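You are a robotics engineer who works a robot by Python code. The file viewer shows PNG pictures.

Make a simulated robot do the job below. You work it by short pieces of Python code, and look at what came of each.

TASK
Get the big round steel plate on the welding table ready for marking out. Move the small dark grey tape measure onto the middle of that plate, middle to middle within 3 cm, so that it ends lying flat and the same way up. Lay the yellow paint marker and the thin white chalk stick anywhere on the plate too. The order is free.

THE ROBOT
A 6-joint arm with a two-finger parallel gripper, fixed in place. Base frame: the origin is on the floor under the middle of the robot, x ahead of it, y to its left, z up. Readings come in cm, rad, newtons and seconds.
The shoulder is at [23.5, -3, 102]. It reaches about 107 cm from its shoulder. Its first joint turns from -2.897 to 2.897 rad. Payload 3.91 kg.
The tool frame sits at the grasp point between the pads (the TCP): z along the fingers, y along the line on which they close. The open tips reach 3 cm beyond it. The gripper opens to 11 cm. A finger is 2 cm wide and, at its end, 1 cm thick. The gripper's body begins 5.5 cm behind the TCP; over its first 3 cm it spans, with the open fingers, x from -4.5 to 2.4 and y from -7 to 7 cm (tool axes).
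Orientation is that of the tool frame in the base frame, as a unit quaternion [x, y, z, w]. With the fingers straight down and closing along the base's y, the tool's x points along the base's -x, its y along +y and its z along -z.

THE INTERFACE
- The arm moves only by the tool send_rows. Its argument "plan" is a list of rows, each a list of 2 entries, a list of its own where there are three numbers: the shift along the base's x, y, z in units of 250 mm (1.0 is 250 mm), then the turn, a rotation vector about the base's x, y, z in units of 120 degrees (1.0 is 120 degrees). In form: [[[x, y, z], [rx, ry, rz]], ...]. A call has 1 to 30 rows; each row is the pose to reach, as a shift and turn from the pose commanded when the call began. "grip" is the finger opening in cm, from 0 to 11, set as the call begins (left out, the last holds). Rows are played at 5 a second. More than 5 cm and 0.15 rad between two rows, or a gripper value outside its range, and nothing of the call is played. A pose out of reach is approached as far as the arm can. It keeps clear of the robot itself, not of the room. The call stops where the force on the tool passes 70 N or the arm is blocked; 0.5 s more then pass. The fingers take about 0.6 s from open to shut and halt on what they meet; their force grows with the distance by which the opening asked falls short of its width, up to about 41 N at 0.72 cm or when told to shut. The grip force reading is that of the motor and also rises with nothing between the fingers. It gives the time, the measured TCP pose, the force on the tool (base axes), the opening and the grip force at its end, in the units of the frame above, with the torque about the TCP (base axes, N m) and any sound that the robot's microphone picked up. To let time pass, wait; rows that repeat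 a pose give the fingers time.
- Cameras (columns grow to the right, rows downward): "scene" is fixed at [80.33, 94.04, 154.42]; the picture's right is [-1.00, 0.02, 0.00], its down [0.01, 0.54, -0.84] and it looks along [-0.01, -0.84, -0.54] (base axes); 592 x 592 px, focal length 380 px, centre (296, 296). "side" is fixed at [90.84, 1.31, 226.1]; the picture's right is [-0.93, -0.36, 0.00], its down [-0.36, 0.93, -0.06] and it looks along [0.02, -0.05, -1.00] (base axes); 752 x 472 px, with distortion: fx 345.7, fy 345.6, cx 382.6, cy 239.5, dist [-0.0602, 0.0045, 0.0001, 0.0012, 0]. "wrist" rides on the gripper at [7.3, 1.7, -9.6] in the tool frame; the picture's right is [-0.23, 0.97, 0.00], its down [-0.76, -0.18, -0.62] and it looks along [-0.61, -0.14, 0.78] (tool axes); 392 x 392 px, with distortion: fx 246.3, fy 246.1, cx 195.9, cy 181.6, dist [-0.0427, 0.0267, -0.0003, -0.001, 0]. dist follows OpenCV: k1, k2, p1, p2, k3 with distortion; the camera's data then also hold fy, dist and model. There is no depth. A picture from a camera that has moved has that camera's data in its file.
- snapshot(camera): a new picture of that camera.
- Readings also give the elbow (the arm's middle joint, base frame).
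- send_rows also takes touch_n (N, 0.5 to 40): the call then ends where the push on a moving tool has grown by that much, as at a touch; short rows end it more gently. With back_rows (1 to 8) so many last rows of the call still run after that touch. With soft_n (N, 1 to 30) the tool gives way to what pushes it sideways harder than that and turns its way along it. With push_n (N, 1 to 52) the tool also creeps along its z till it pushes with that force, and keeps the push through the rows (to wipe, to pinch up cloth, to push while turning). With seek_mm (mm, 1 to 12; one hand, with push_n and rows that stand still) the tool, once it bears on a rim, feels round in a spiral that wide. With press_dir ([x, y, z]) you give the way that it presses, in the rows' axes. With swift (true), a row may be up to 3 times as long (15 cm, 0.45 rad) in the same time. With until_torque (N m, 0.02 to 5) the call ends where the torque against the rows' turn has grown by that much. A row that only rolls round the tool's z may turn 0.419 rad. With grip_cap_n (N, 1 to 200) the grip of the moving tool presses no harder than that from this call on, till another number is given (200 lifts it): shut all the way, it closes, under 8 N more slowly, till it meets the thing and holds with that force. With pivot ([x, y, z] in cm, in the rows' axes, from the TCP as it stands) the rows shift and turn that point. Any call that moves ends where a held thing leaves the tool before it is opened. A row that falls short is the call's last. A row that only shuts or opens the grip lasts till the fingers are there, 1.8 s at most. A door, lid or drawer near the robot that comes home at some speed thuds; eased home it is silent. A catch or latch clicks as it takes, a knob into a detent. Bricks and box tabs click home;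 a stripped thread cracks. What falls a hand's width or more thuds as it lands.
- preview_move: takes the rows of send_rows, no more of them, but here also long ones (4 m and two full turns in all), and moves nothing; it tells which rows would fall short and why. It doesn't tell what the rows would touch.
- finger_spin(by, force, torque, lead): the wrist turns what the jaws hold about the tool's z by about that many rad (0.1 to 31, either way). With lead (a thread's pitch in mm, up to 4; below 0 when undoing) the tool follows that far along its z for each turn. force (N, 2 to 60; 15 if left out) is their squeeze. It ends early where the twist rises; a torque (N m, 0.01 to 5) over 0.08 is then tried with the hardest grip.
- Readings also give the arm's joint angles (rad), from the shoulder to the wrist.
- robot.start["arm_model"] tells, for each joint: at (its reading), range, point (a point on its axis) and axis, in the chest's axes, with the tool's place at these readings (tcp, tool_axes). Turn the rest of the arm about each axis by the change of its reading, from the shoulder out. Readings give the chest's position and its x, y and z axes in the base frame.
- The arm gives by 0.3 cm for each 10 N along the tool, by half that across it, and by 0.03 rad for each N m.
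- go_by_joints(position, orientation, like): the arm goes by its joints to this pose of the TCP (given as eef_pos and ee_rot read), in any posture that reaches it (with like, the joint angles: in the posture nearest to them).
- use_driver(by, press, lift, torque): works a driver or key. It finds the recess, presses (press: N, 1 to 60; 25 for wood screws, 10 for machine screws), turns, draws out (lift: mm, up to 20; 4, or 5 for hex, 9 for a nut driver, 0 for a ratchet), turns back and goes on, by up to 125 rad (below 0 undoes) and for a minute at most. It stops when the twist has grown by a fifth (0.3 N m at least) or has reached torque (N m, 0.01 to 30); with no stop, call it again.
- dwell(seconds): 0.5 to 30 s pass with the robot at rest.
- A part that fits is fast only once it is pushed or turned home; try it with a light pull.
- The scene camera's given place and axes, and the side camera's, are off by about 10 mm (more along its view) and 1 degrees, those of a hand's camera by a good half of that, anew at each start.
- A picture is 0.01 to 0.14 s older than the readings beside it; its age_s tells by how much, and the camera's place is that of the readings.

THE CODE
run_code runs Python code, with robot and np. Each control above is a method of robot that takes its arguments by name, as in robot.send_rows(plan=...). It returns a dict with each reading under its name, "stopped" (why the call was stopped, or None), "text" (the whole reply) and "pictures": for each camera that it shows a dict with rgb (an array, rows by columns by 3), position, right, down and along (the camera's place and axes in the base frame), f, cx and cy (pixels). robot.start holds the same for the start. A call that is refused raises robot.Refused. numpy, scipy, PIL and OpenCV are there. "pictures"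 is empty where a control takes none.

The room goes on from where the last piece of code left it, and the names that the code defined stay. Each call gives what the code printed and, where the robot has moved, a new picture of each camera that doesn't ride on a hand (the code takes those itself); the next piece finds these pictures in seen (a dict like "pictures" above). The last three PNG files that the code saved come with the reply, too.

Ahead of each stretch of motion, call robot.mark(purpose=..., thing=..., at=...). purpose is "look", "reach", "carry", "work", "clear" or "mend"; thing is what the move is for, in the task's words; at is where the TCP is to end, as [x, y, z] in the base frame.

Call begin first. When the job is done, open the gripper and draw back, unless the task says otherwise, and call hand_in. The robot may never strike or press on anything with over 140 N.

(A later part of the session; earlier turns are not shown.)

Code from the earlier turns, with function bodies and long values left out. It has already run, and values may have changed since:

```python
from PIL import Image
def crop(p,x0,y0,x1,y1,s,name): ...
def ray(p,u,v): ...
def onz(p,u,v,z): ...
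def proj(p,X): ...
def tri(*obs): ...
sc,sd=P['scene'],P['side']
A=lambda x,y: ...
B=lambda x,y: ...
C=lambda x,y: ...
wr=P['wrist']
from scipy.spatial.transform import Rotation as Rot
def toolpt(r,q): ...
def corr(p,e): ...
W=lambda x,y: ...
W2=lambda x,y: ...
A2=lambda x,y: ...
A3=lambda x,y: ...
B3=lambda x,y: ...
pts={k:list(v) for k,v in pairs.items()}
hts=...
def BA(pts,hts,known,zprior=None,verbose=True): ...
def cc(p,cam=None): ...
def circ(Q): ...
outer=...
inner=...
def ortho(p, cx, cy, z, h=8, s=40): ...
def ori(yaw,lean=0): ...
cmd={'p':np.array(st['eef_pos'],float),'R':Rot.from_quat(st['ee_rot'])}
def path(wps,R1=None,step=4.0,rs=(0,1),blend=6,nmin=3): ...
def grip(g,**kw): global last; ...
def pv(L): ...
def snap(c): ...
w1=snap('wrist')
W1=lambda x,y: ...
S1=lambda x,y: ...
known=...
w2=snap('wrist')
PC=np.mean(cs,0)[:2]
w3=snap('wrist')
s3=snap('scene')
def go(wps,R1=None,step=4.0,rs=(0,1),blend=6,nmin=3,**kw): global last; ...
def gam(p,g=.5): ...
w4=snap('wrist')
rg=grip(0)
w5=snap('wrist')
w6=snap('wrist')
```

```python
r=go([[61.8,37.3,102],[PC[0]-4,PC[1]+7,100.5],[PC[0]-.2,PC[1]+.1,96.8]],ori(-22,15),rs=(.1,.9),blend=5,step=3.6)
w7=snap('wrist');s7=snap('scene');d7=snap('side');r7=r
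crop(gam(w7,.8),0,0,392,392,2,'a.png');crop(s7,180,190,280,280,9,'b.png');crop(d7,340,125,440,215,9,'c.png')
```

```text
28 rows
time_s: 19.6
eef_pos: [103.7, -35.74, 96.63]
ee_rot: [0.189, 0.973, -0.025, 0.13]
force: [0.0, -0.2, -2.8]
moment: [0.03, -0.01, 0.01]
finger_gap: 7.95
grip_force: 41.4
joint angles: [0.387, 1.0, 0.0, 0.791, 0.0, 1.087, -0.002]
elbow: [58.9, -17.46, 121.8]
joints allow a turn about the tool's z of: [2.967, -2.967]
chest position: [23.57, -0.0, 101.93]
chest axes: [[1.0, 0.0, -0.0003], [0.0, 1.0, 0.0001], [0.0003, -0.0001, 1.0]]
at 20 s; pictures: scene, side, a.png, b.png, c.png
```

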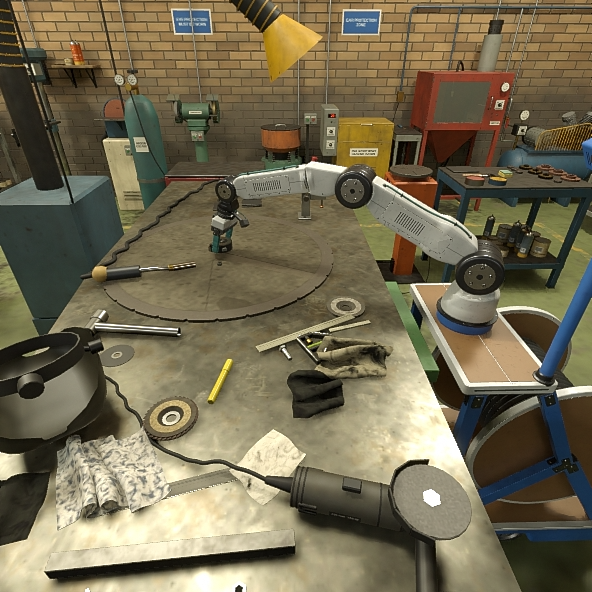

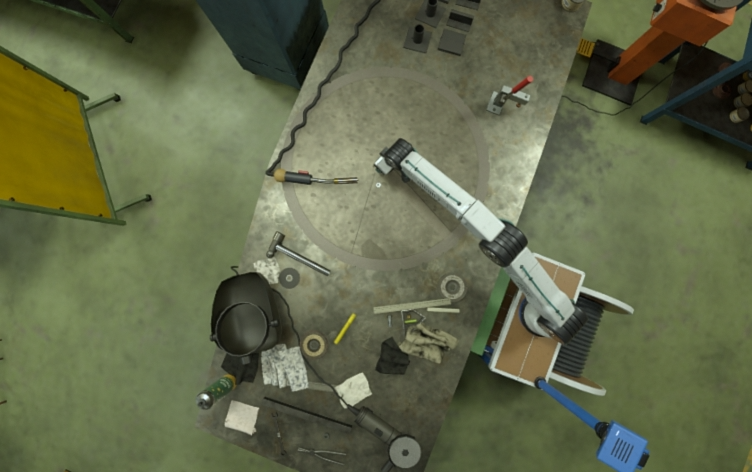

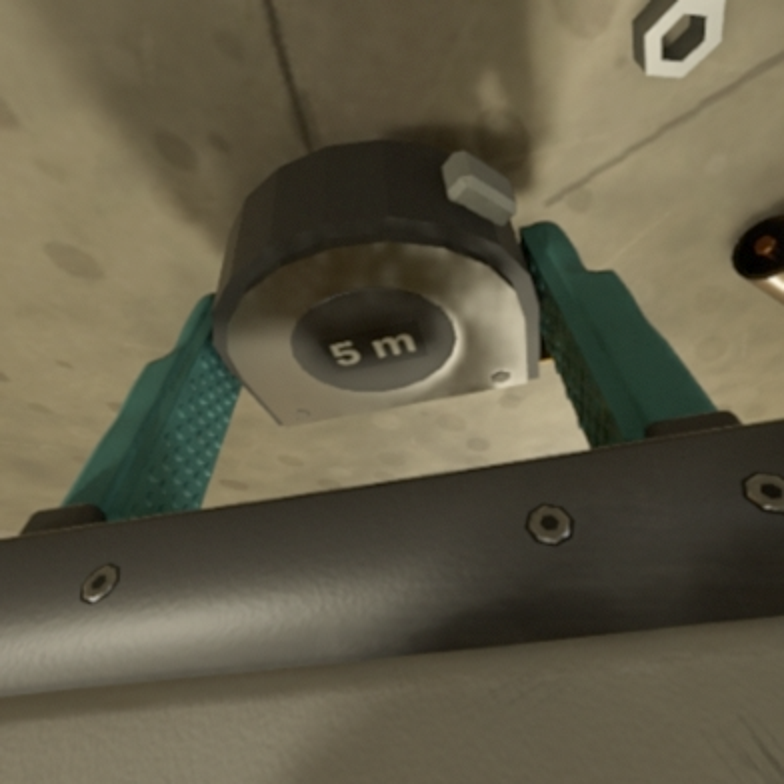

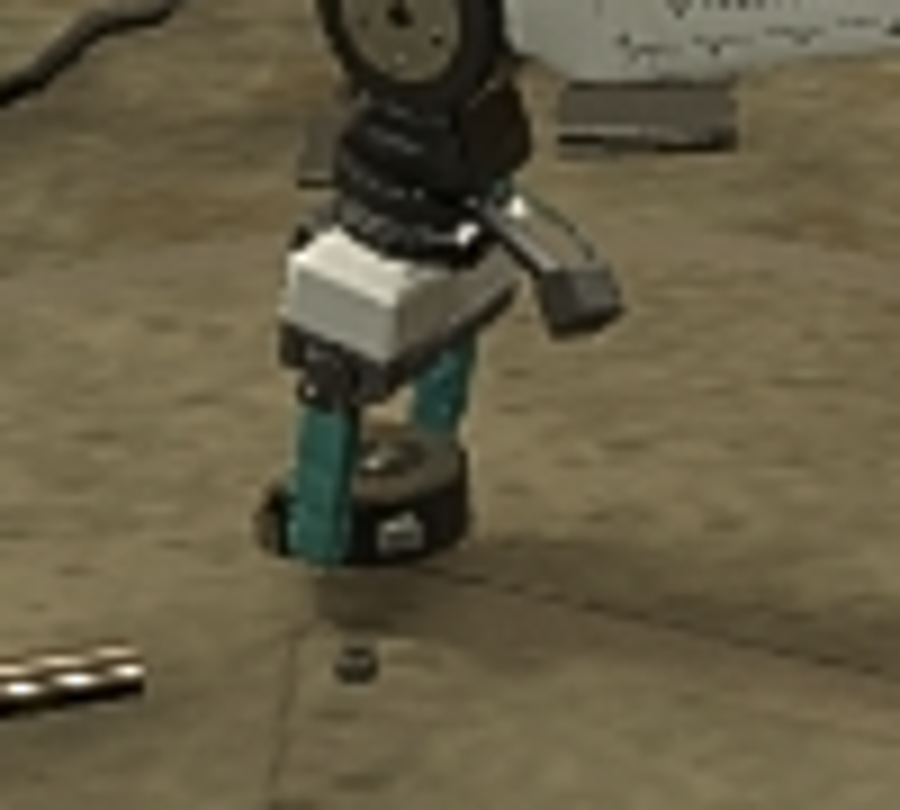

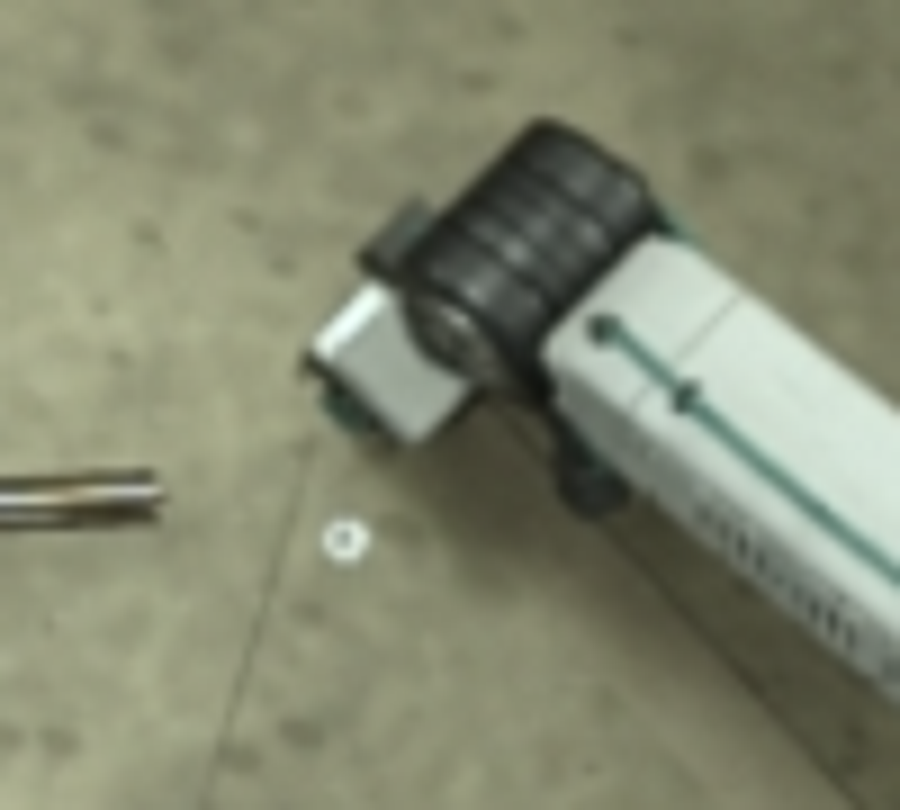

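```python
W7=lambda x,y:(w7,x/2-.5,y/2-.5)
print(onz(cc(w7),*W7(684,36)[1:],91.5),onz(cc(w7),*W7(548,204)[1:],90.8))
pts['washer'].append(W7(684,36));pts['l1'].append(W7(548,204));pts['torch'].append(W7(766,247))
known.append((toolpt(r7,[0,5,3]),(s7,180+315/9-.5,190+563/9-.5),.7))
W3=lambda x,y:(w3,x/2-.5,y/2-.5)
pts['paper'].append(W3(654,260));pts['chalkL'].append(W3(52,256));pts['markT'].append(W3(411,422));pts['rulerL'].append(W3(337,398))
E,ZT,XP=BA(pts,hts,known)
SC,SD,WR=cc(sc),cc(sd),cc(wr)
cs=[circ([onz(SD,*C(*q)[1:],90.8) for q in L])[0] for L in (outer,inner)];print(cs)
PC=np.mean(cs,0)[:2]
```

```text
[104.21 -26.76  91.5 ] [107.31 -31.05  90.8 ]
tape label [60.98 40.26 93.07] [ 0.51 -0.04 -0.48 -0.2  -0.23  0.5   0.08 -0.12]
tape corner [63.5  35.83 92.33] [-0.74  0.11  1.49  0.49]
chalkL [68.44 11.49 90.49] [ 0.29  0.6   0.07 -0.68  1.06  0.33  0.36  0.38 -0.74  0.12 -0.41]
chalkR [56.56  7.62 90.56] [-0.34 -0.67 -0.29  0.09  0.21 -0.94 -0.08]
rulerL [87.66 19.63 90.99] [-0.06  0.04 -0.34  0.39 -0.5  -0.02]
rulerR [61.2   5.47 91.16] [-0.72 -0.44  0.04  0.55 -0.15 -0.84]
disc [62.4  -0.16 90.53] [ 0.29  0.66 -0.09 -0.17 -0.3   0.44  0.53]
markT [94.24 23.63 90.95] [-0.34  0.6   0.58  0.25 -0.58  0.55  0.27]
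markB [96.79 36.75 91.06] [-0.1   0.23  0.3  -0.26  0.61]
brass [74.38 16.71 91.17] [ 0.47  0.22 -0.1  -0.74  0.48  0.45]
paper [83.03 43.59 90.11] [ 0.06 -0.45 -0.18 -0.13  1.13  0.03 -0.35 -0.25 -0.56]
washer [104.12 -26.8   91.57] [ 0.19 -0.16 -0.35  0.28 -0.05  0.01]
l1 [107.24 -31.03  90.85] [-0.52 -0.2   0.46 -0.91  0.15 -0.27 -0.07]
l2 [104.     1.72  90.84] [ 0.63 -0.09 -0.94 -0.1  -0.11]
l3 [ 70.43 -20.07  91.04] [ 0.91  0.28 -0.86 -0.54  0.57]
l4 [104.82 -37.75  90.74] [-1.58 -0.31  1.53  0.42 -0.45]
torch [112.33 -25.64  92.01] [-0.14  0.11  0.31  0.78 -0.09  0.21]
ball [141.39 -16.04  93.85] [ 0.5   0.03 -0.67 -0.03]
ham [109.22  12.5   91.46] [ 0.02 -0.   -0.03 -0.01]
screw1 [63.59 42.93 93.06] [ 0.15 -0.24 -0.06 -0.22 -0.11  0.2 ]
screw2 [63.03 37.13 93.03] [ 0.21 -0.34 -0.17 -0.47]
known scene [0.9 0. ]
known scene [0.71 0.26]
known side [0.51 1.12]
known scene [0.17 0.36]
known scene [-0.33 -0.09]
known wrist [-0.74  0.45]
known wrist [ 0.77 -0.13]
known scene [-0.27  0.02]
table 90.07331616946568 0.16615775311340059
[[ 0.68  0.18 -0.48  0.31  0.38  0.12]
 [ 0.11 -0.05 -0.18  0.68 -0.11 -0.25]
 [ 0.55 -0.01  0.43 -0.57  0.    0.04]]
sd first pt [0.12 0.11 0.15]
[array([104.37, -35.52,  41.93]), array([104.3 , -35.62,  37.55])]
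at 20 s; pictures: none, as the robot has not moved
```

```python
robot.mark(purpose='carry',thing='small dark grey tape measure',at=[104.2,-35.6,94.2])
r=go([[104.22,-35.6,95.2],[104.22,-35.6,93.7]],step=.5,blend=.6,touch_n=4)
```

```text
9 rows
time_s: 21.7
eef_pos: [104.16, -35.54, 94.41]
ee_rot: [0.189, 0.973, -0.025, 0.129]
force: [-0.2, 1.4, -1.5]
moment: [-0.01, 0.02, 0.0]
finger_gap: 7.95
grip_force: 41.6
joint angles: [0.384, 1.025, 0.0, 0.794, -0.002, 1.058, 0.002]
elbow: [59.66, -17.74, 120.82]
joints allow a turn about the tool's z of: [2.967, -2.967]
chest position: [23.57, -0.0, 101.93]
chest axes: [[1.0, 0.0, -0.0002], [0.0, 1.0, 0.0001], [0.0002, -0.0001, 1.0]]
stopped in row 8: the force on the tool changed by as much as was asked; the commanded pose now lies on the row's line, as far along as the tool got
at 22 s; pictures: scene, side
```

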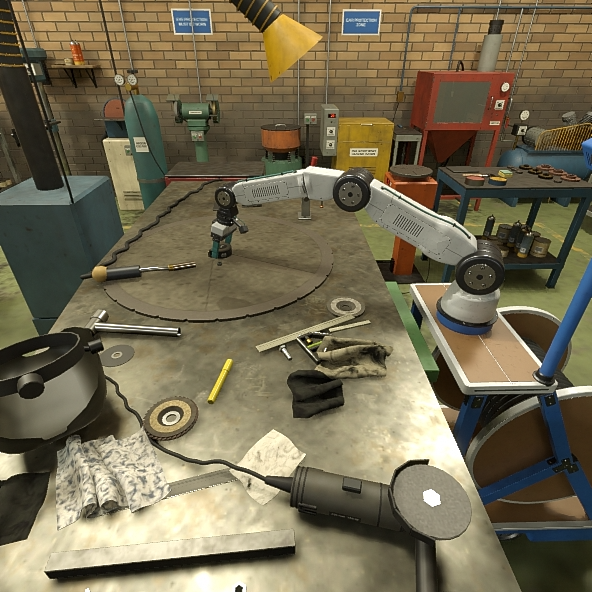

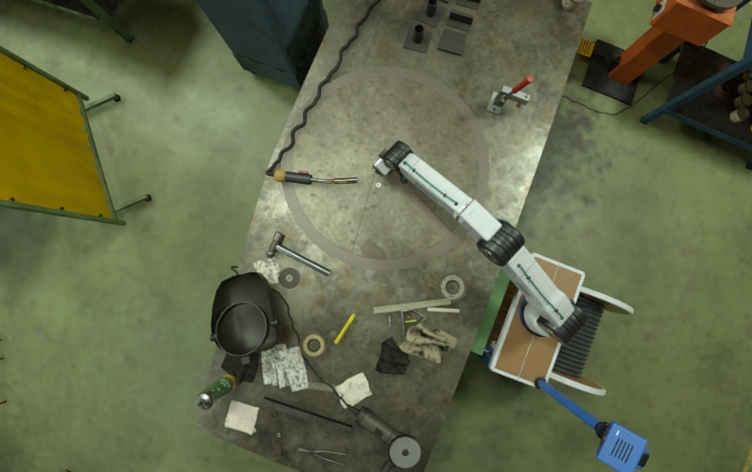

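```python
cmd['p']=np.array([104.22,-35.6,94.45]);cmd['R']=ori(-22,15)
robot.mark(purpose='clear',thing='small dark grey tape measure',at=[102.8,-35.0,100.5])
grip(9.8)
r=go([[102.8,-35.0,100.5]],step=3.2)
w8=snap('wrist')
robot.mark(purpose='reach',thing='yellow paint marker',at=[95.5,30.2,93.3])
if not r['stopped']:
    r=go([[101.5,-28,104],[95.6,26,104],[95.5,30.2,98.5]],ori(79),step=4.6,rs=(.03,.9),grip=4.5)
w9=snap('wrist');s9=snap('scene');d9=snap('side');r9=r
crop(gam(w9,.8),0,0,392,392,2,'a.png')
Image.fromarray(ortho(cc(w9),95.5,30,90.9,9,40)).save('b.png')
Image.fromarray(np.hstack([ortho(cc(p),104.3,-35.6,94,8,40) for p in (w8,d9)])).save('c.png')
```

```text
time_s: 22.9
eef_pos: [104.09, -35.58, 94.31]
ee_rot: [0.189, 0.973, -0.025, 0.129]
force: [0.8, -0.4, 0.0]
mean force: [-0.12, -0.04, -0.28]
moment: [-0.01, 0.03, 0.0]
finger_gap: 9.73
grip_force: 0.1
joint angles: [0.384, 1.028, 0.0, 0.792, -0.002, 1.058, 0.002]
elbow: [59.44, -17.62, 120.88]
joints allow a turn about the tool's z of: [2.967, -2.967]
chest position: [23.56, -0.0, 101.93]
chest axes: [[1.0, 0.0, -0.0001], [0.0, 1.0, 0.0001], [0.0001, -0.0001, 1.0]]
4 rows
time_s: 24.2
eef_pos: [102.75, -34.98, 100.46]
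ee_rot: [0.189, 0.973, -0.025, 0.129]
force: [-1.4, 0.1, -0.1]
moment: [0.0, -0.02, -0.01]
finger_gap: 9.73
grip_force: 0.1
joint angles: [0.382, 0.934, 0.0, 0.824, -0.002, 1.119, 0.003]
elbow: [58.08, -16.64, 124.23]
joints allow a turn about the tool's z of: [2.967, -2.967]
chest position: [23.56, -0.0, 101.93]
chest axes: [[1.0, 0.0, -0.0001], [0.0, 1.0, 0.0001], [0.0001, -0.0001, 1.0]]
18 rows
time_s: 28.1
eef_pos: [95.48, 30.28, 98.46]
ee_rot: [-0.635, 0.773, -0.001, 0.001]
force: [-0.1, -0.6, 0.4]
moment: [0.04, -0.01, -0.04]
finger_gap: 4.51
grip_force: 0.1
joint angles: [-0.433, 0.909, 0.0, 0.902, -0.002, 1.33, -0.941]
elbow: [56.6, 12.26, 125.08]
joints allow a turn about the tool's z of: [3.84, -1.92]
chest position: [23.56, 0.02, 101.93]
chest axes: [[1.0, 0.0, -0.0001], [0.0, 1.0, -0.0001], [0.0001, 0.0001, 1.0]]
at 28 s; pictures: scene, side, a.png, b.png, c.png
```

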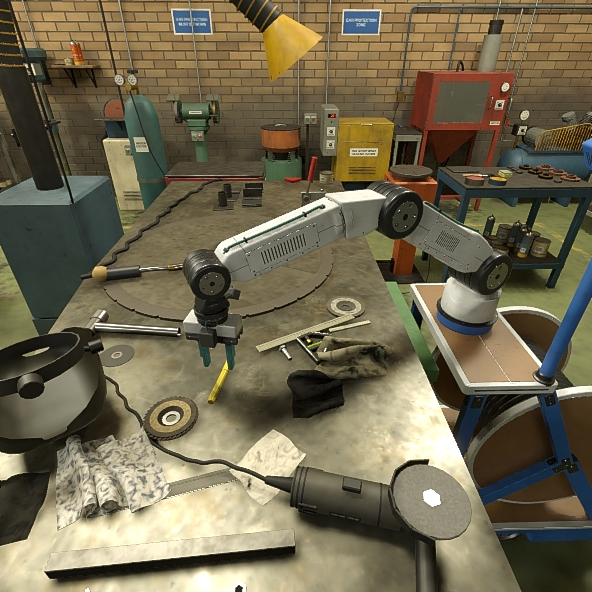

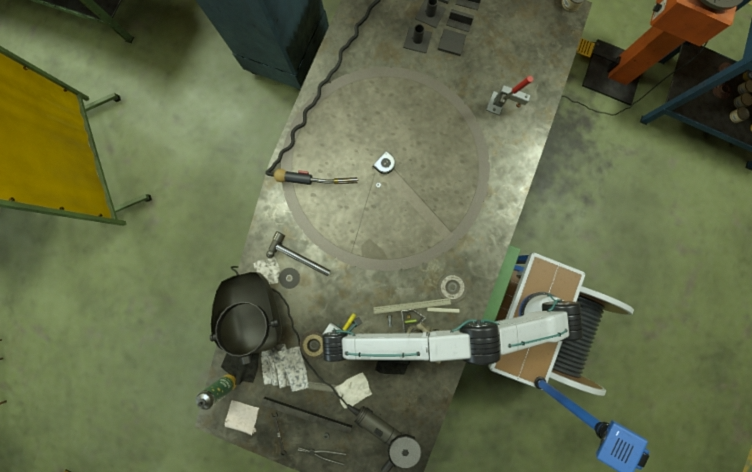

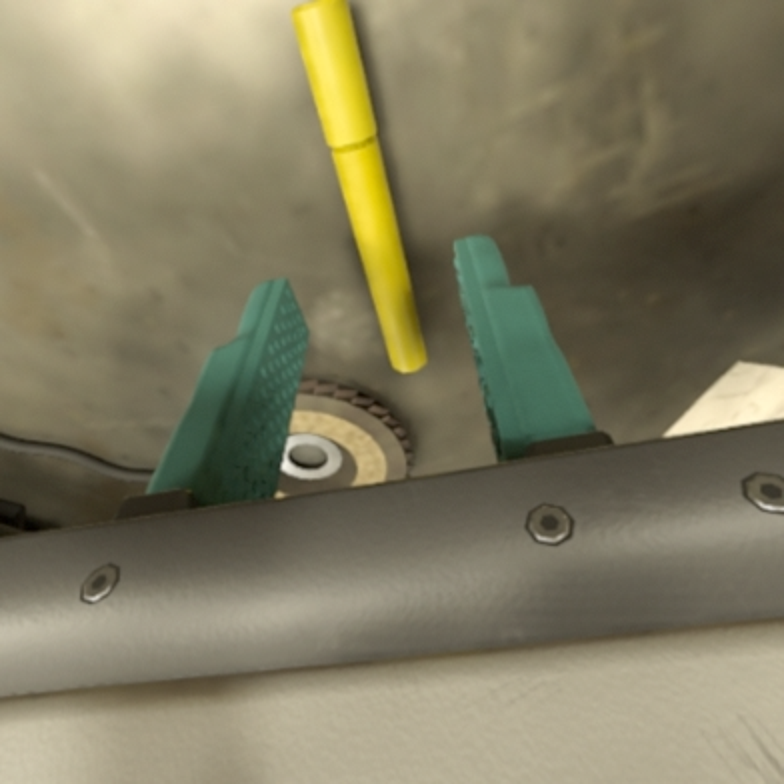

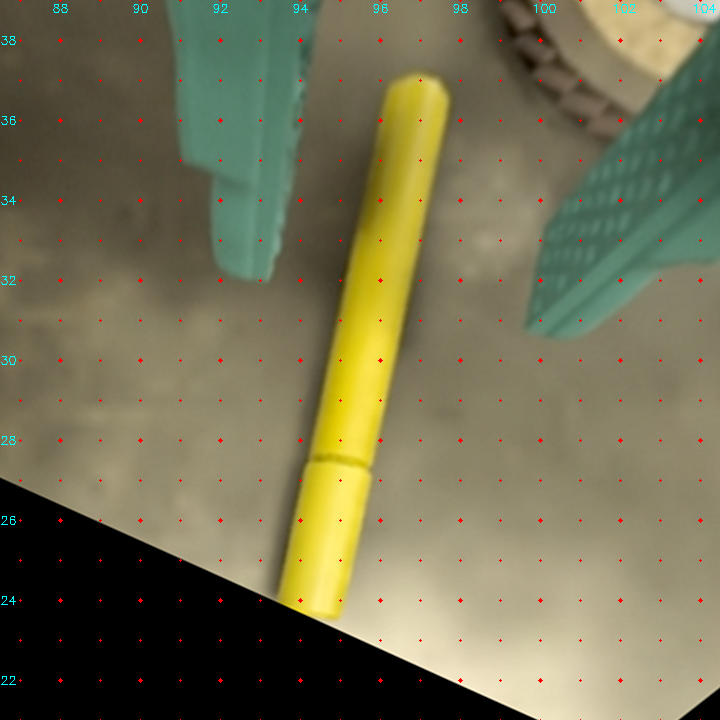

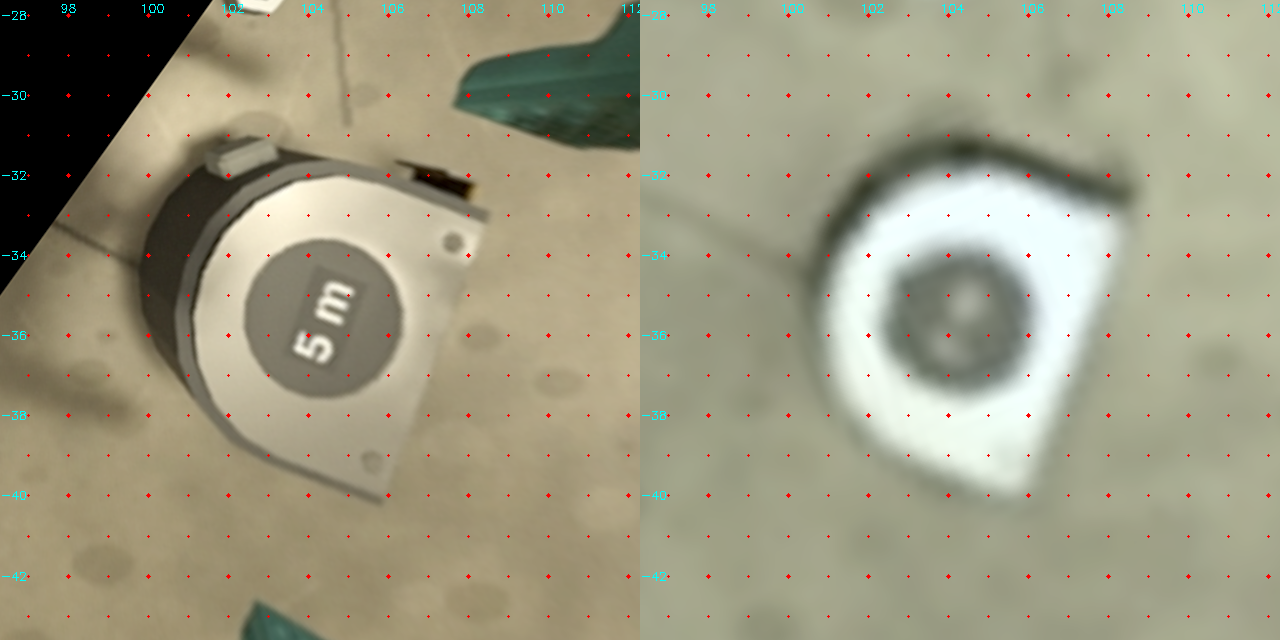

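```python
r=go([[95.65,30.1,93.33]],step=2.2)
if not r['stopped']: rg=grip(0)
w10=snap('wrist');crop(gam(w10,.8),0,0,392,392,2,'a.png')
```

```text
4 rows
time_s: 29.3
eef_pos: [95.59, 30.29, 93.19]
ee_rot: [-0.635, 0.772, -0.001, 0.001]
force: [0.6, 0.2, 0.0]
moment: [-0.03, 0.03, 0.01]
finger_gap: 4.51
grip_force: 0.1
joint angles: [-0.431, 0.949, 0.0, 0.951, 0.0, 1.241, -0.942]
elbow: [57.5, 12.49, 123.62]
joints allow a turn about the tool's z of: [3.84, -1.92]
chest position: [23.56, 0.02, 101.93]
chest axes: [[1.0, 0.0, -0.0001], [0.0, 1.0, -0.0001], [0.0001, 0.0001, 1.0]]
time_s: 30.3
eef_pos: [95.62, 30.31, 93.23]
ee_rot: [-0.635, 0.773, -0.001, 0.001]
force: [0.5, -0.2, -0.3]
mean force: [0.21, 0.29, 0.19]
moment: [0.01, -0.01, 0.0]
finger_gap: 1.35
grip_force: 40.3
joint angles: [-0.431, 0.949, 0.0, 0.948, 0.0, 1.243, -0.942]
elbow: [57.5, 12.49, 123.62]
joints allow a turn about the tool's z of: [3.84, -1.92]
chest position: [23.56, 0.02, 101.93]
chest axes: [[1.0, 0.0, -0.0001], [0.0, 1.0, -0.0001], [0.0001, 0.0001, 1.0]]
at 30 s; pictures: scene, side, a.png
```

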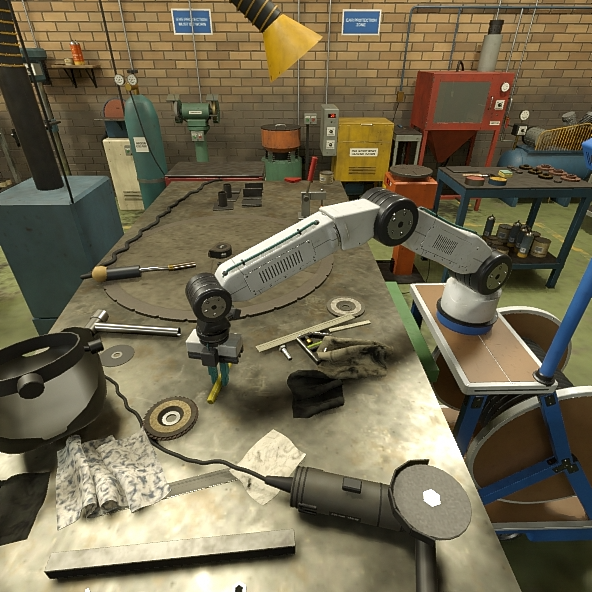

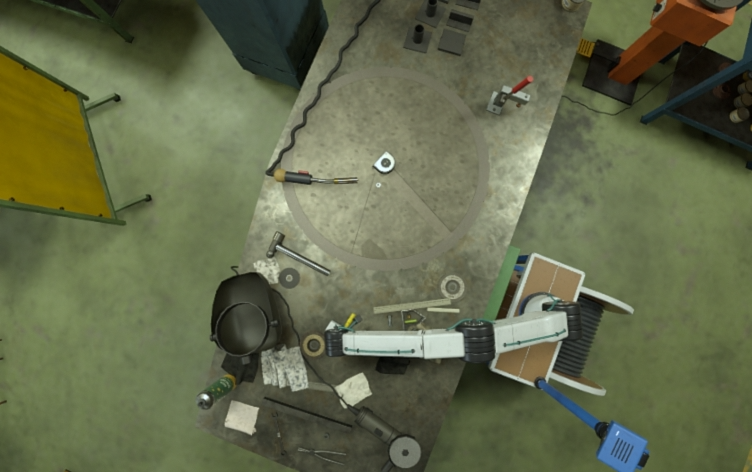

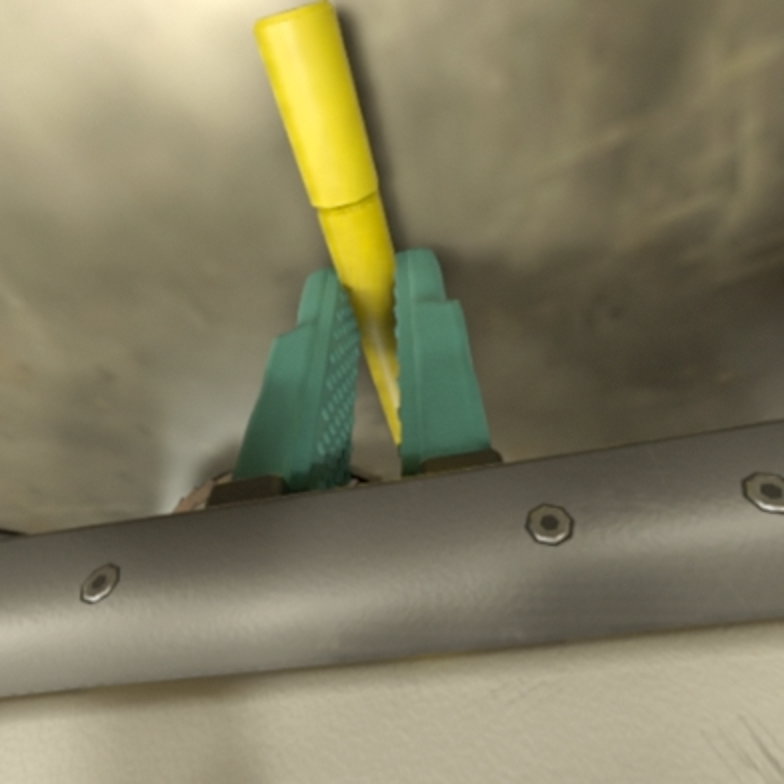

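```python
robot.mark(purpose='carry',thing='yellow paint marker',at=[98,-12.5,94.15])
r=go([[95.65,30.0,99.5],[98,-11,99.5],[98,-12.5,95.2]],ori(60),step=3.6,rs=(.1,.9),blend=5)
w11=snap('wrist')
if not r['stopped']:
    r=go([[98,-12.5,93.85]],step=.35,touch_n=3)
w12=snap('wrist')
Image.fromarray(np.hstack([w['rgb'] for w in (w10,w11,w12)])).save('a.png')
```

```text
17 rows
time_s: 34.2
eef_pos: [98.06, -12.59, 95.19]
ee_rot: [-0.5, 0.866, 0.0, 0.002]
force: [0.6, 0.0, 0.2]
moment: [0.04, -0.02, -0.02]
finger_gap: 1.35
grip_force: 41.0
joint angles: [0.127, 0.808, 0.0, 1.168, 0.0, 1.164, -1.175]
elbow: [57.31, -7.39, 128.8]
joints allow a turn about the tool's z of: [4.189, -1.745]
chest position: [23.56, -0.0, 101.93]
chest axes: [[1.0, 0.0, -0.0001], [0.0, 1.0, 0.0001], [0.0001, -0.0001, 1.0]]
7 rows
time_s: 35.9
eef_pos: [98.08, -12.45, 94.3]
ee_rot: [-0.5, 0.866, 0.001, 0.002]
force: [0.3, 0.1, 1.6]
moment: [0.05, -0.01, 0.01]
finger_gap: 1.35
grip_force: 40.5
joint angles: [0.127, 0.813, 0.0, 1.178, 0.0, 1.147, -1.175]
elbow: [57.3, -7.21, 128.42]
joints allow a turn about the tool's z of: [4.189, -1.745]
chest position: [23.56, 0.01, 101.93]
chest axes: [[1.0, 0.0, -0.0001], [0.0, 1.0, 0.0], [0.0001, 0.0, 1.0]]
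stopped in row 6: the force on the tool changed by as much as was asked; the commanded pose now lies on the row's line, as far along as the tool got
at 36 s; pictures: scene, side, a.png
```

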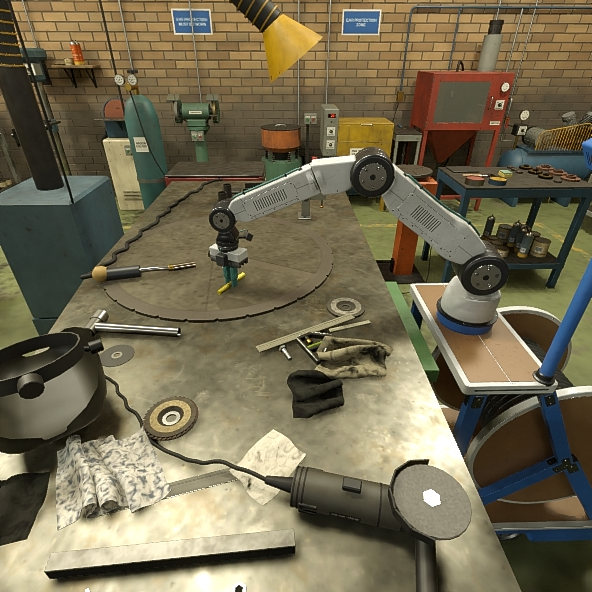

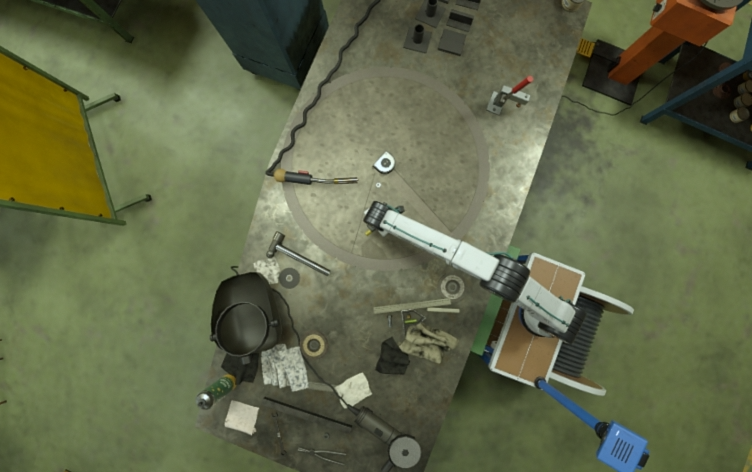

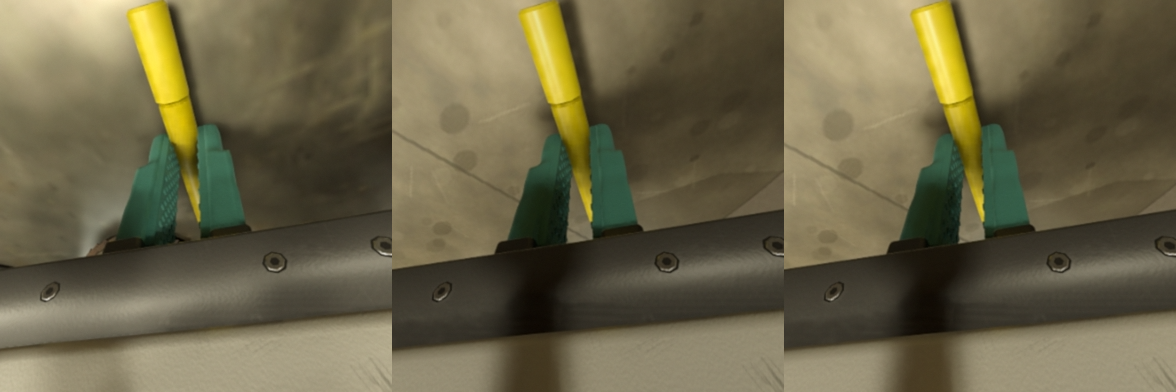

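```python
cmd['p']=np.array([98,-12.5,94.3]);cmd['R']=ori(60)
robot.mark(purpose='clear',thing='yellow paint marker',at=[98,-12.5,99.5])
grip(2.7)
robot.mark(purpose='reach',thing='thin white chalk stick',at=[59.35,8.55,93.1])
r=go([[98,-12.5,101],[60.5,7.9,101],[59.35,8.55,95.8]],ori(18),step=4.4,rs=(.12,.88),blend=4)
w13=snap('wrist');s13=snap('scene');d13=snap('side');r13=r
crop(w13,0,0,392,392,3,'a.png')
Image.fromarray(ortho(cc(w13),61,8.5,90.55,8,60)).save('b.png')
crop(s13,310,270,400,350,10,'c.png')
```

```text
time_s: 36.5
eef_pos: [98.09, -12.46, 94.26]
ee_rot: [-0.5, 0.866, 0.001, 0.002]
force: [-0.1, 1.1, 0.2]
mean force: [-0.24, -0.16, 0.1]
moment: [-0.04, 0.0, -0.01]
finger_gap: 2.76
grip_force: 0.0
joint angles: [0.127, 0.815, 0.0, 1.176, 0.0, 1.147, -1.175]
elbow: [57.3, -7.21, 128.42]
joints allow a turn about the tool's z of: [4.189, -1.745]
chest position: [23.56, 0.01, 101.93]
chest axes: [[1.0, 0.0, -0.0001], [0.0, 1.0, 0.0], [0.0001, 0.0, 1.0]]
15 rows
time_s: 40.1
eef_pos: [59.24, 8.76, 95.82]
ee_rot: [-0.154, 0.988, -0.003, -0.001]
force: [-0.1, 0.5, 0.0]
moment: [-0.02, 0.01, -0.02]
finger_gap: 2.76
grip_force: 0.0
joint angles: [-0.318, 0.026, 0.0, 2.361, -0.005, 0.756, 0.01]
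elbow: [28.62, -1.54, 144.68]
joints allow a turn about the tool's z of: [2.967, -2.967]
chest position: [23.55, 0.01, 101.93]
chest axes: [[1.0, 0.0, -0.0001], [0.0, 1.0, 0.0], [0.0001, 0.0, 1.0]]
at 40 s; pictures: scene, side, a.png, b.png, c.png
```

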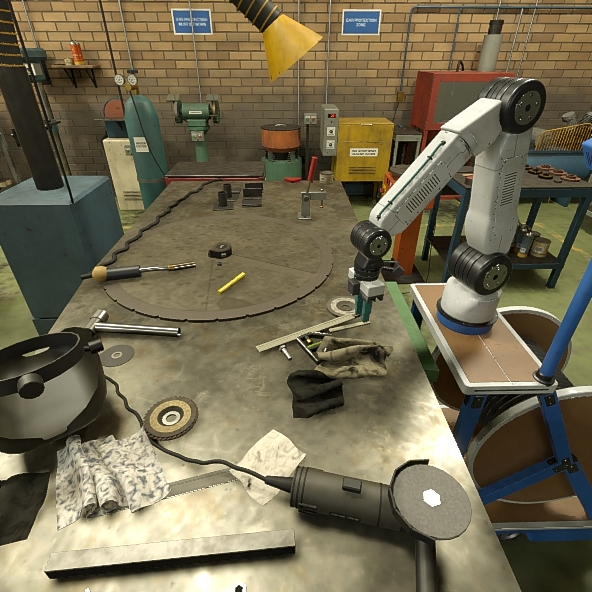

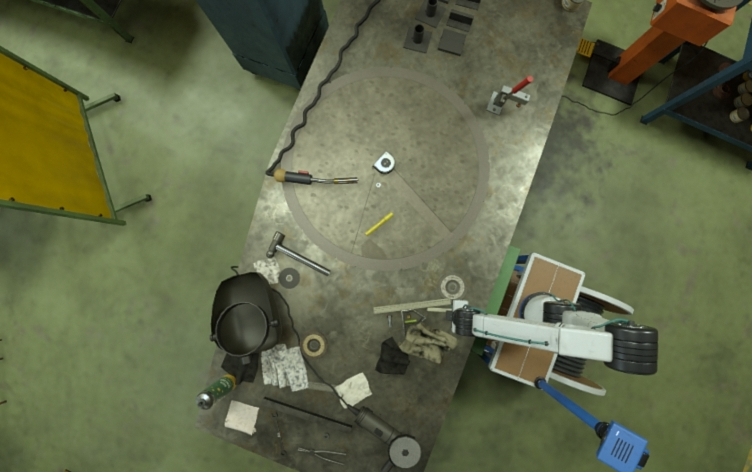

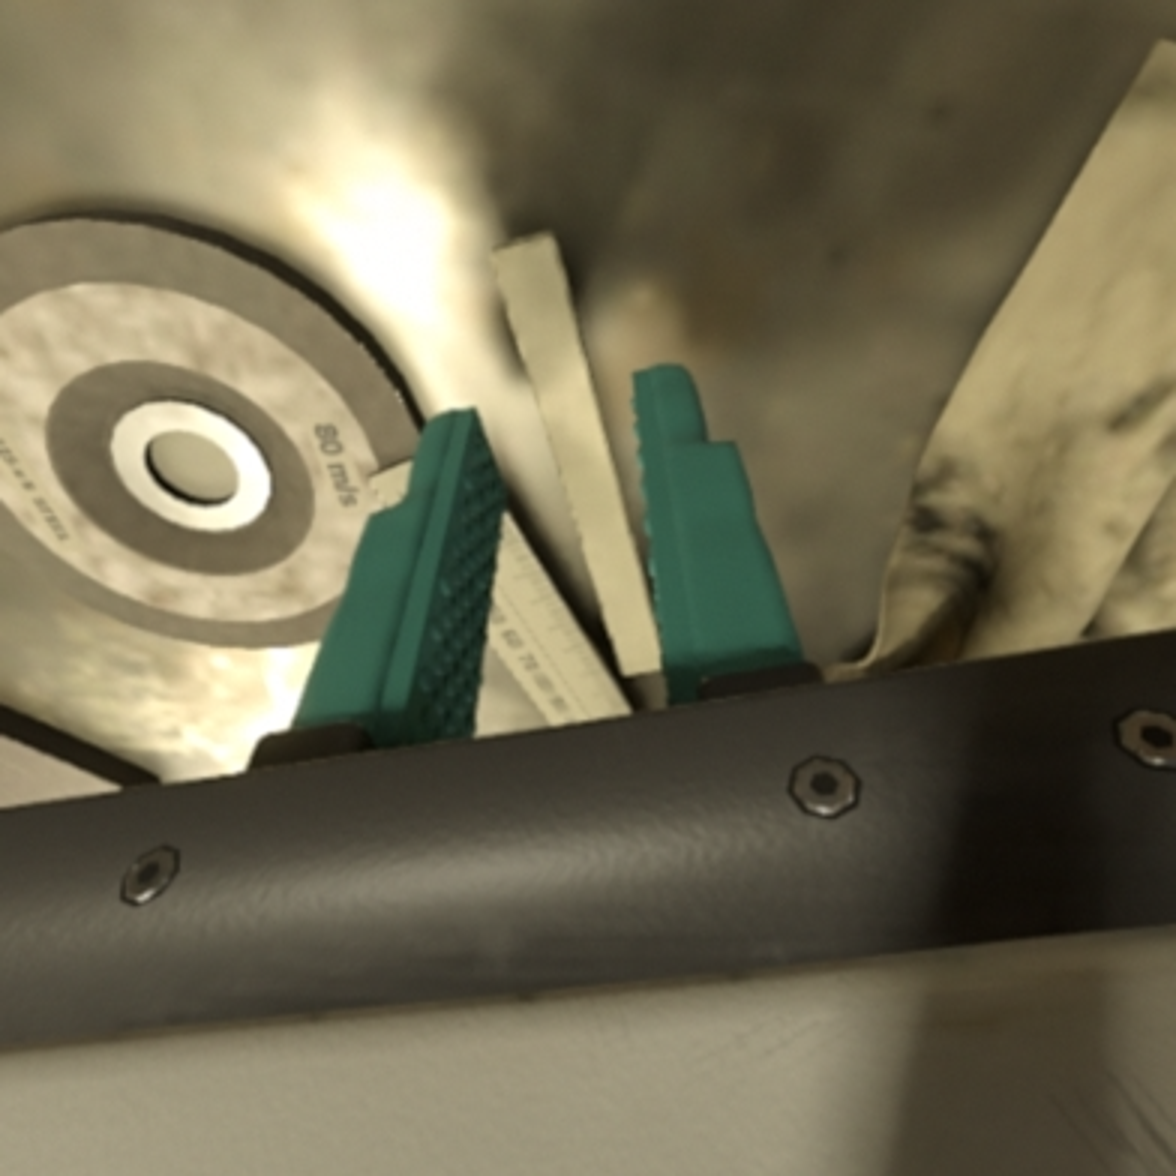

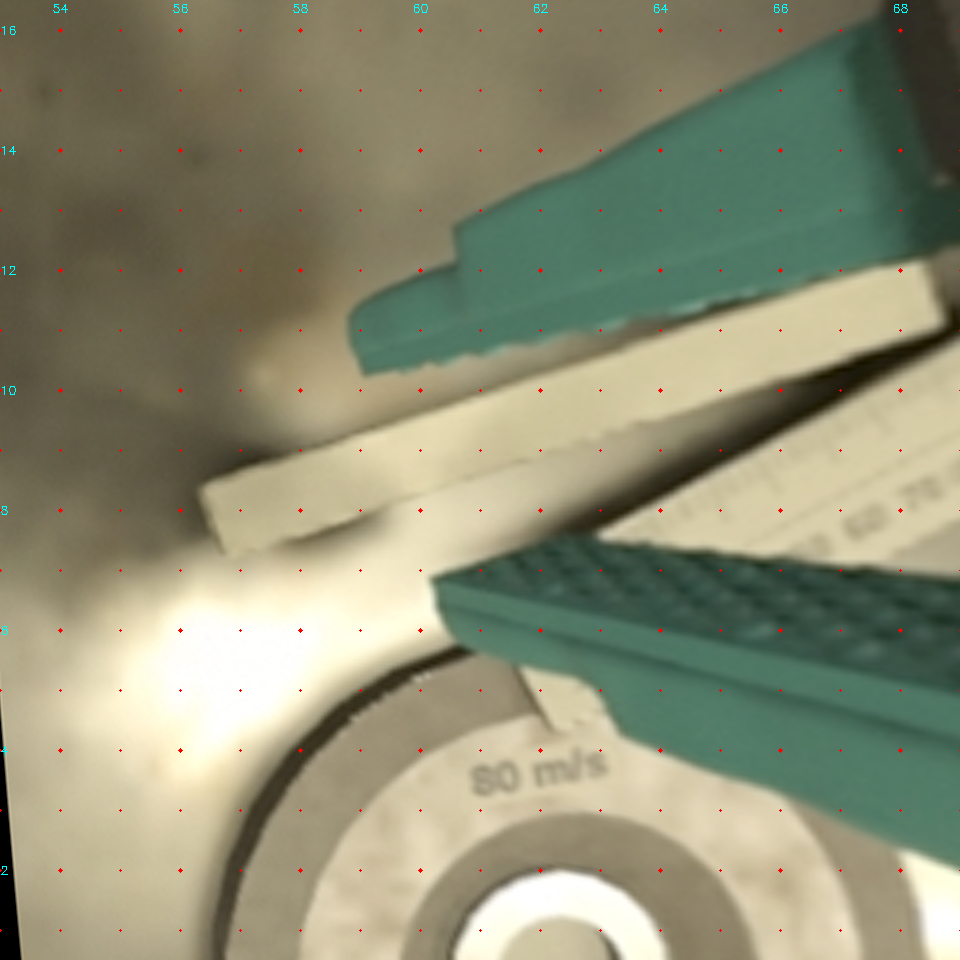

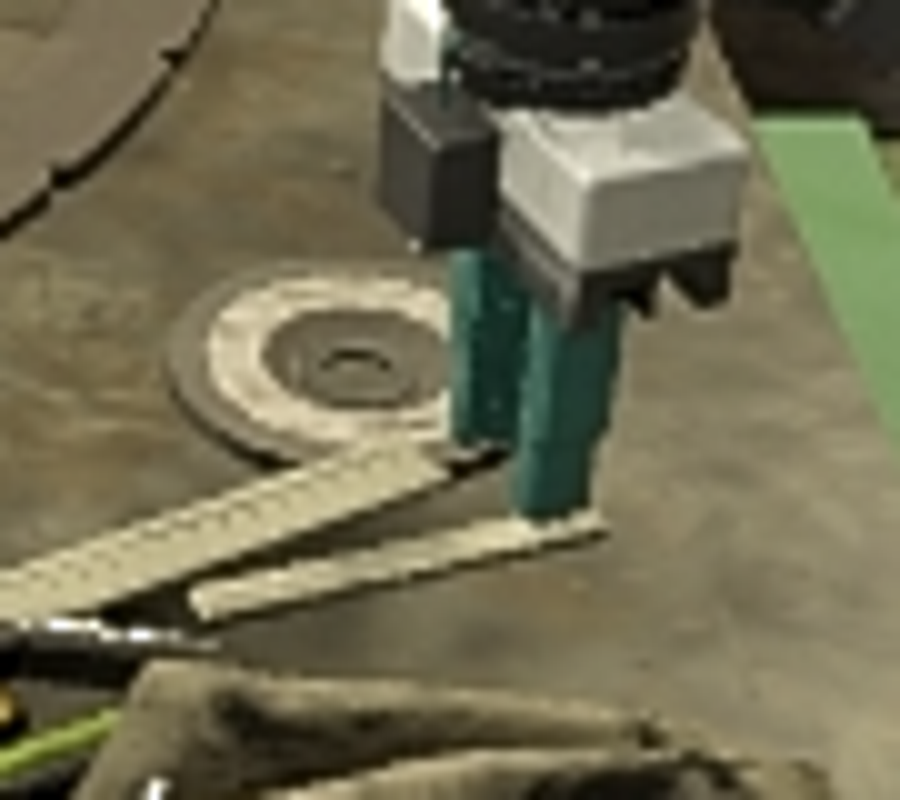

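```python
tgt=cmd['p']+np.array([58.95,8.6,93.05])-np.array(r13['eef_pos'])
robot.mark(purpose='reach',thing='thin white chalk stick',at=[58.95,8.6,93.05])
r=go([tgt+[0,0,1.5],tgt],step=.5,blend=.6,touch_n=3)
w14=snap('wrist');crop(w14,60,30,320,260,4,'a.png')
Image.fromarray(ortho(cc(w14),61,8.5,90.5,8,50)).save('b.png')
```

```text
9 rows
time_s: 42.3
eef_pos: [59.08, 8.49, 93.06]
ee_rot: [-0.154, 0.988, -0.003, -0.001]
force: [0.8, 1.2, -0.4]
moment: [0.01, -0.02, 0.03]
finger_gap: 2.76
grip_force: 0.1
joint angles: [-0.314, 0.077, 0.0, 2.393, -0.005, 0.675, 0.009]
elbow: [30.35, -0.61, 144.77]
joints allow a turn about the tool's z of: [2.967, -2.967]
chest position: [23.56, 0.01, 101.93]
chest axes: [[1.0, 0.0, -0.0001], [0.0, 1.0, 0.0], [0.0001, 0.0, 1.0]]
at 42 s; pictures: scene, side, a.png, b.png
```

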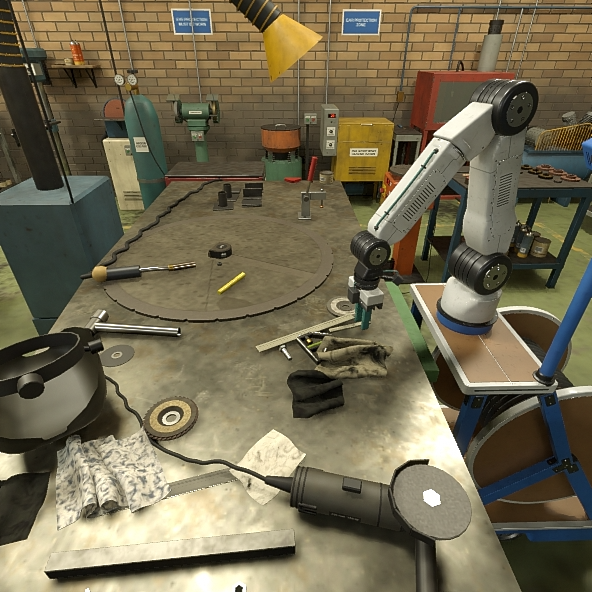

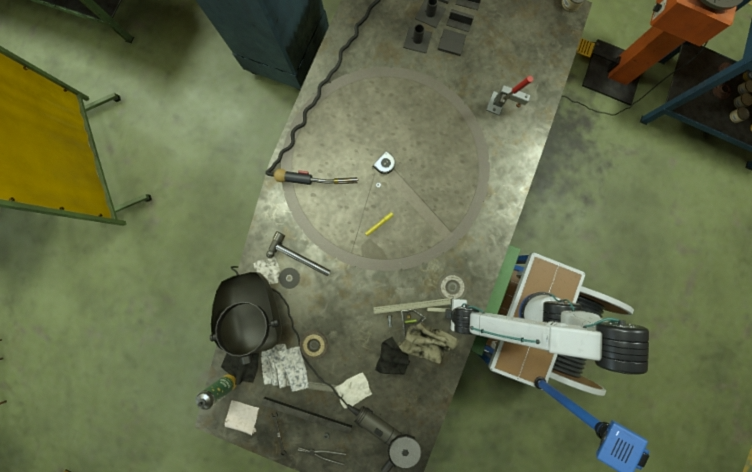

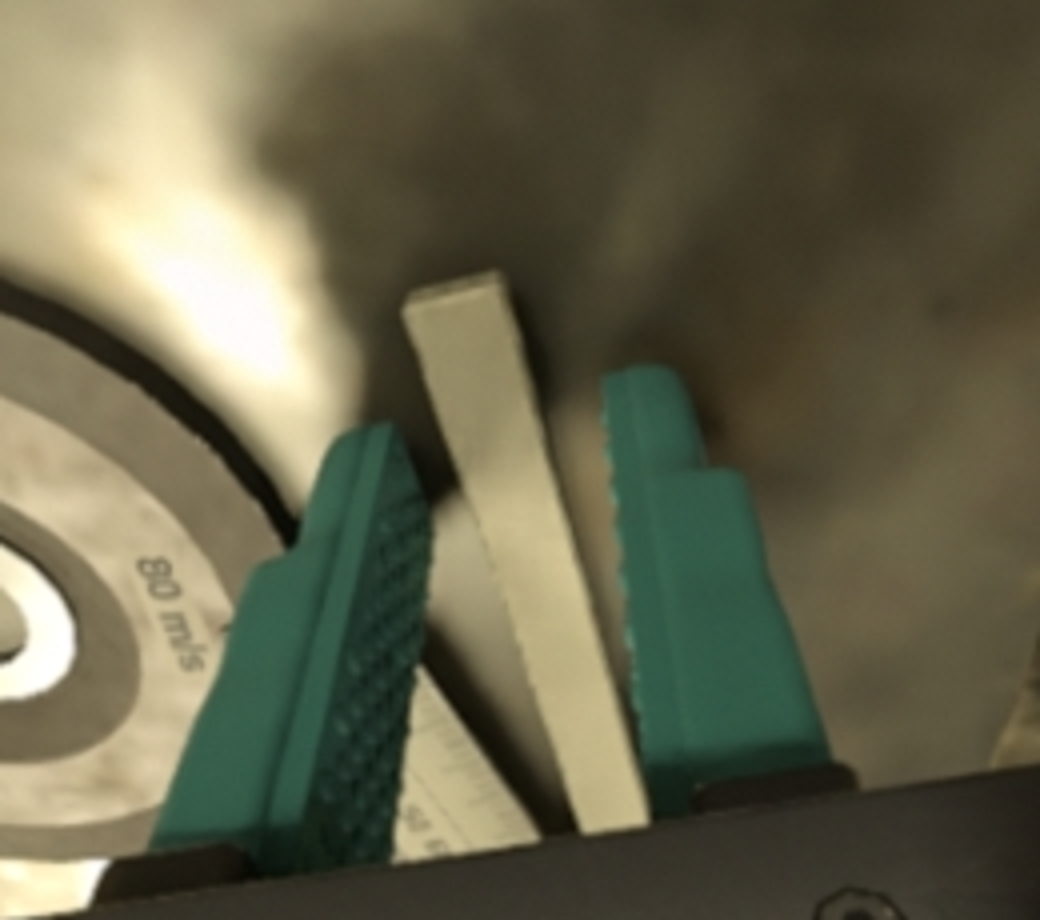

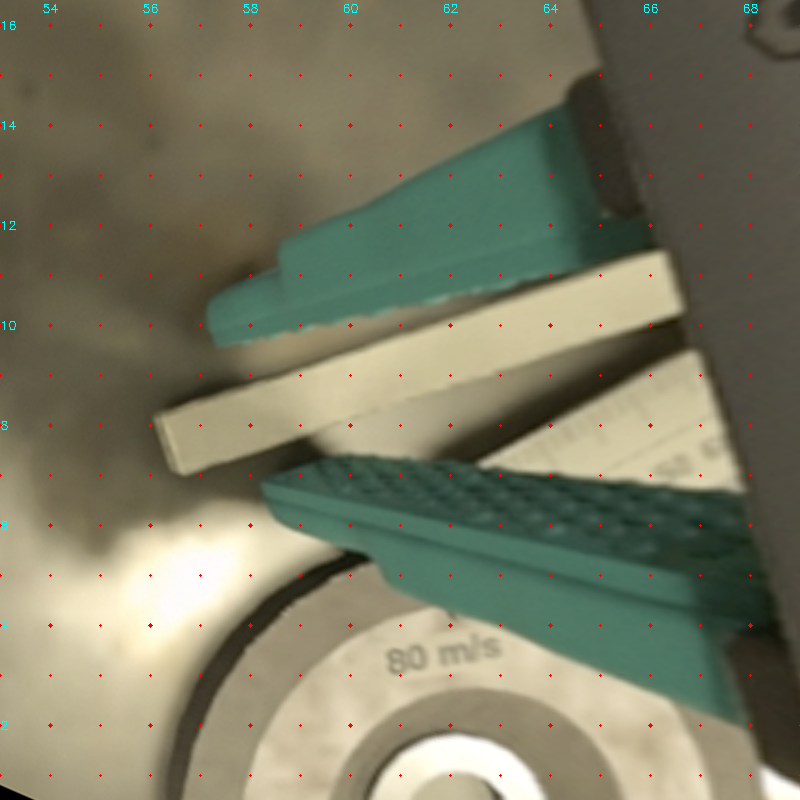

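```python
rg=grip(0.55)
w15=snap('wrist')
if rg['finger_gap']>0.8:
    robot.mark(purpose='carry',thing='thin white chalk stick',at=[79,-18,94.05])
    r=go([cmd['p']+[0,0,2.2]],step=.9)
w16=snap('wrist');s16=snap('scene')
Image.fromarray(np.hstack([w['rgb'][30:260,70:320] for w in (w15,w16)])).resize((1500,690),Image.BICUBIC).save('a.png')
crop(s16,310,270,400,350,10,'c.png')
```

```text
time_s: 42.8
eef_pos: [59.09, 8.49, 93.06]
ee_rot: [-0.155, 0.988, -0.002, -0.001]
force: [-0.4, -0.8, 0.3]
mean force: [-0.33, -0.03, 0.13]
moment: [0.03, -0.02, 0.04]
finger_gap: 1.2
grip_force: 28.0
joint angles: [-0.314, 0.077, 0.0, 2.393, -0.005, 0.675, 0.009]
elbow: [30.35, -0.61, 144.77]
joints allow a turn about the tool's z of: [2.967, -2.967]
chest position: [23.56, 0.01, 101.93]
chest axes: [[1.0, 0.0, -0.0001], [0.0, 1.0, 0.0], [0.0001, 0.0, 1.0]]
4 rows
time_s: 43.9
eef_pos: [59.14, 8.53, 95.31]
ee_rot: [-0.155, 0.988, -0.002, -0.001]
force: [0.7, 0.2, -1.2]
moment: [0.0, 0.02, -0.01]
finger_gap: 1.19
grip_force: 33.0
joint angles: [-0.314, 0.031, 0.0, 2.374, -0.005, 0.738, 0.009]
elbow: [28.63, -0.98, 144.85]
joints allow a turn about the tool's z of: [2.967, -2.967]
chest position: [23.56, 0.01, 101.93]
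chest axes: [[1.0, 0.0, -0.0001], [0.0, 1.0, 0.0], [0.0001, 0.0, 1.0]]
at 44 s; pictures: scene, side, a.png, c.png
```

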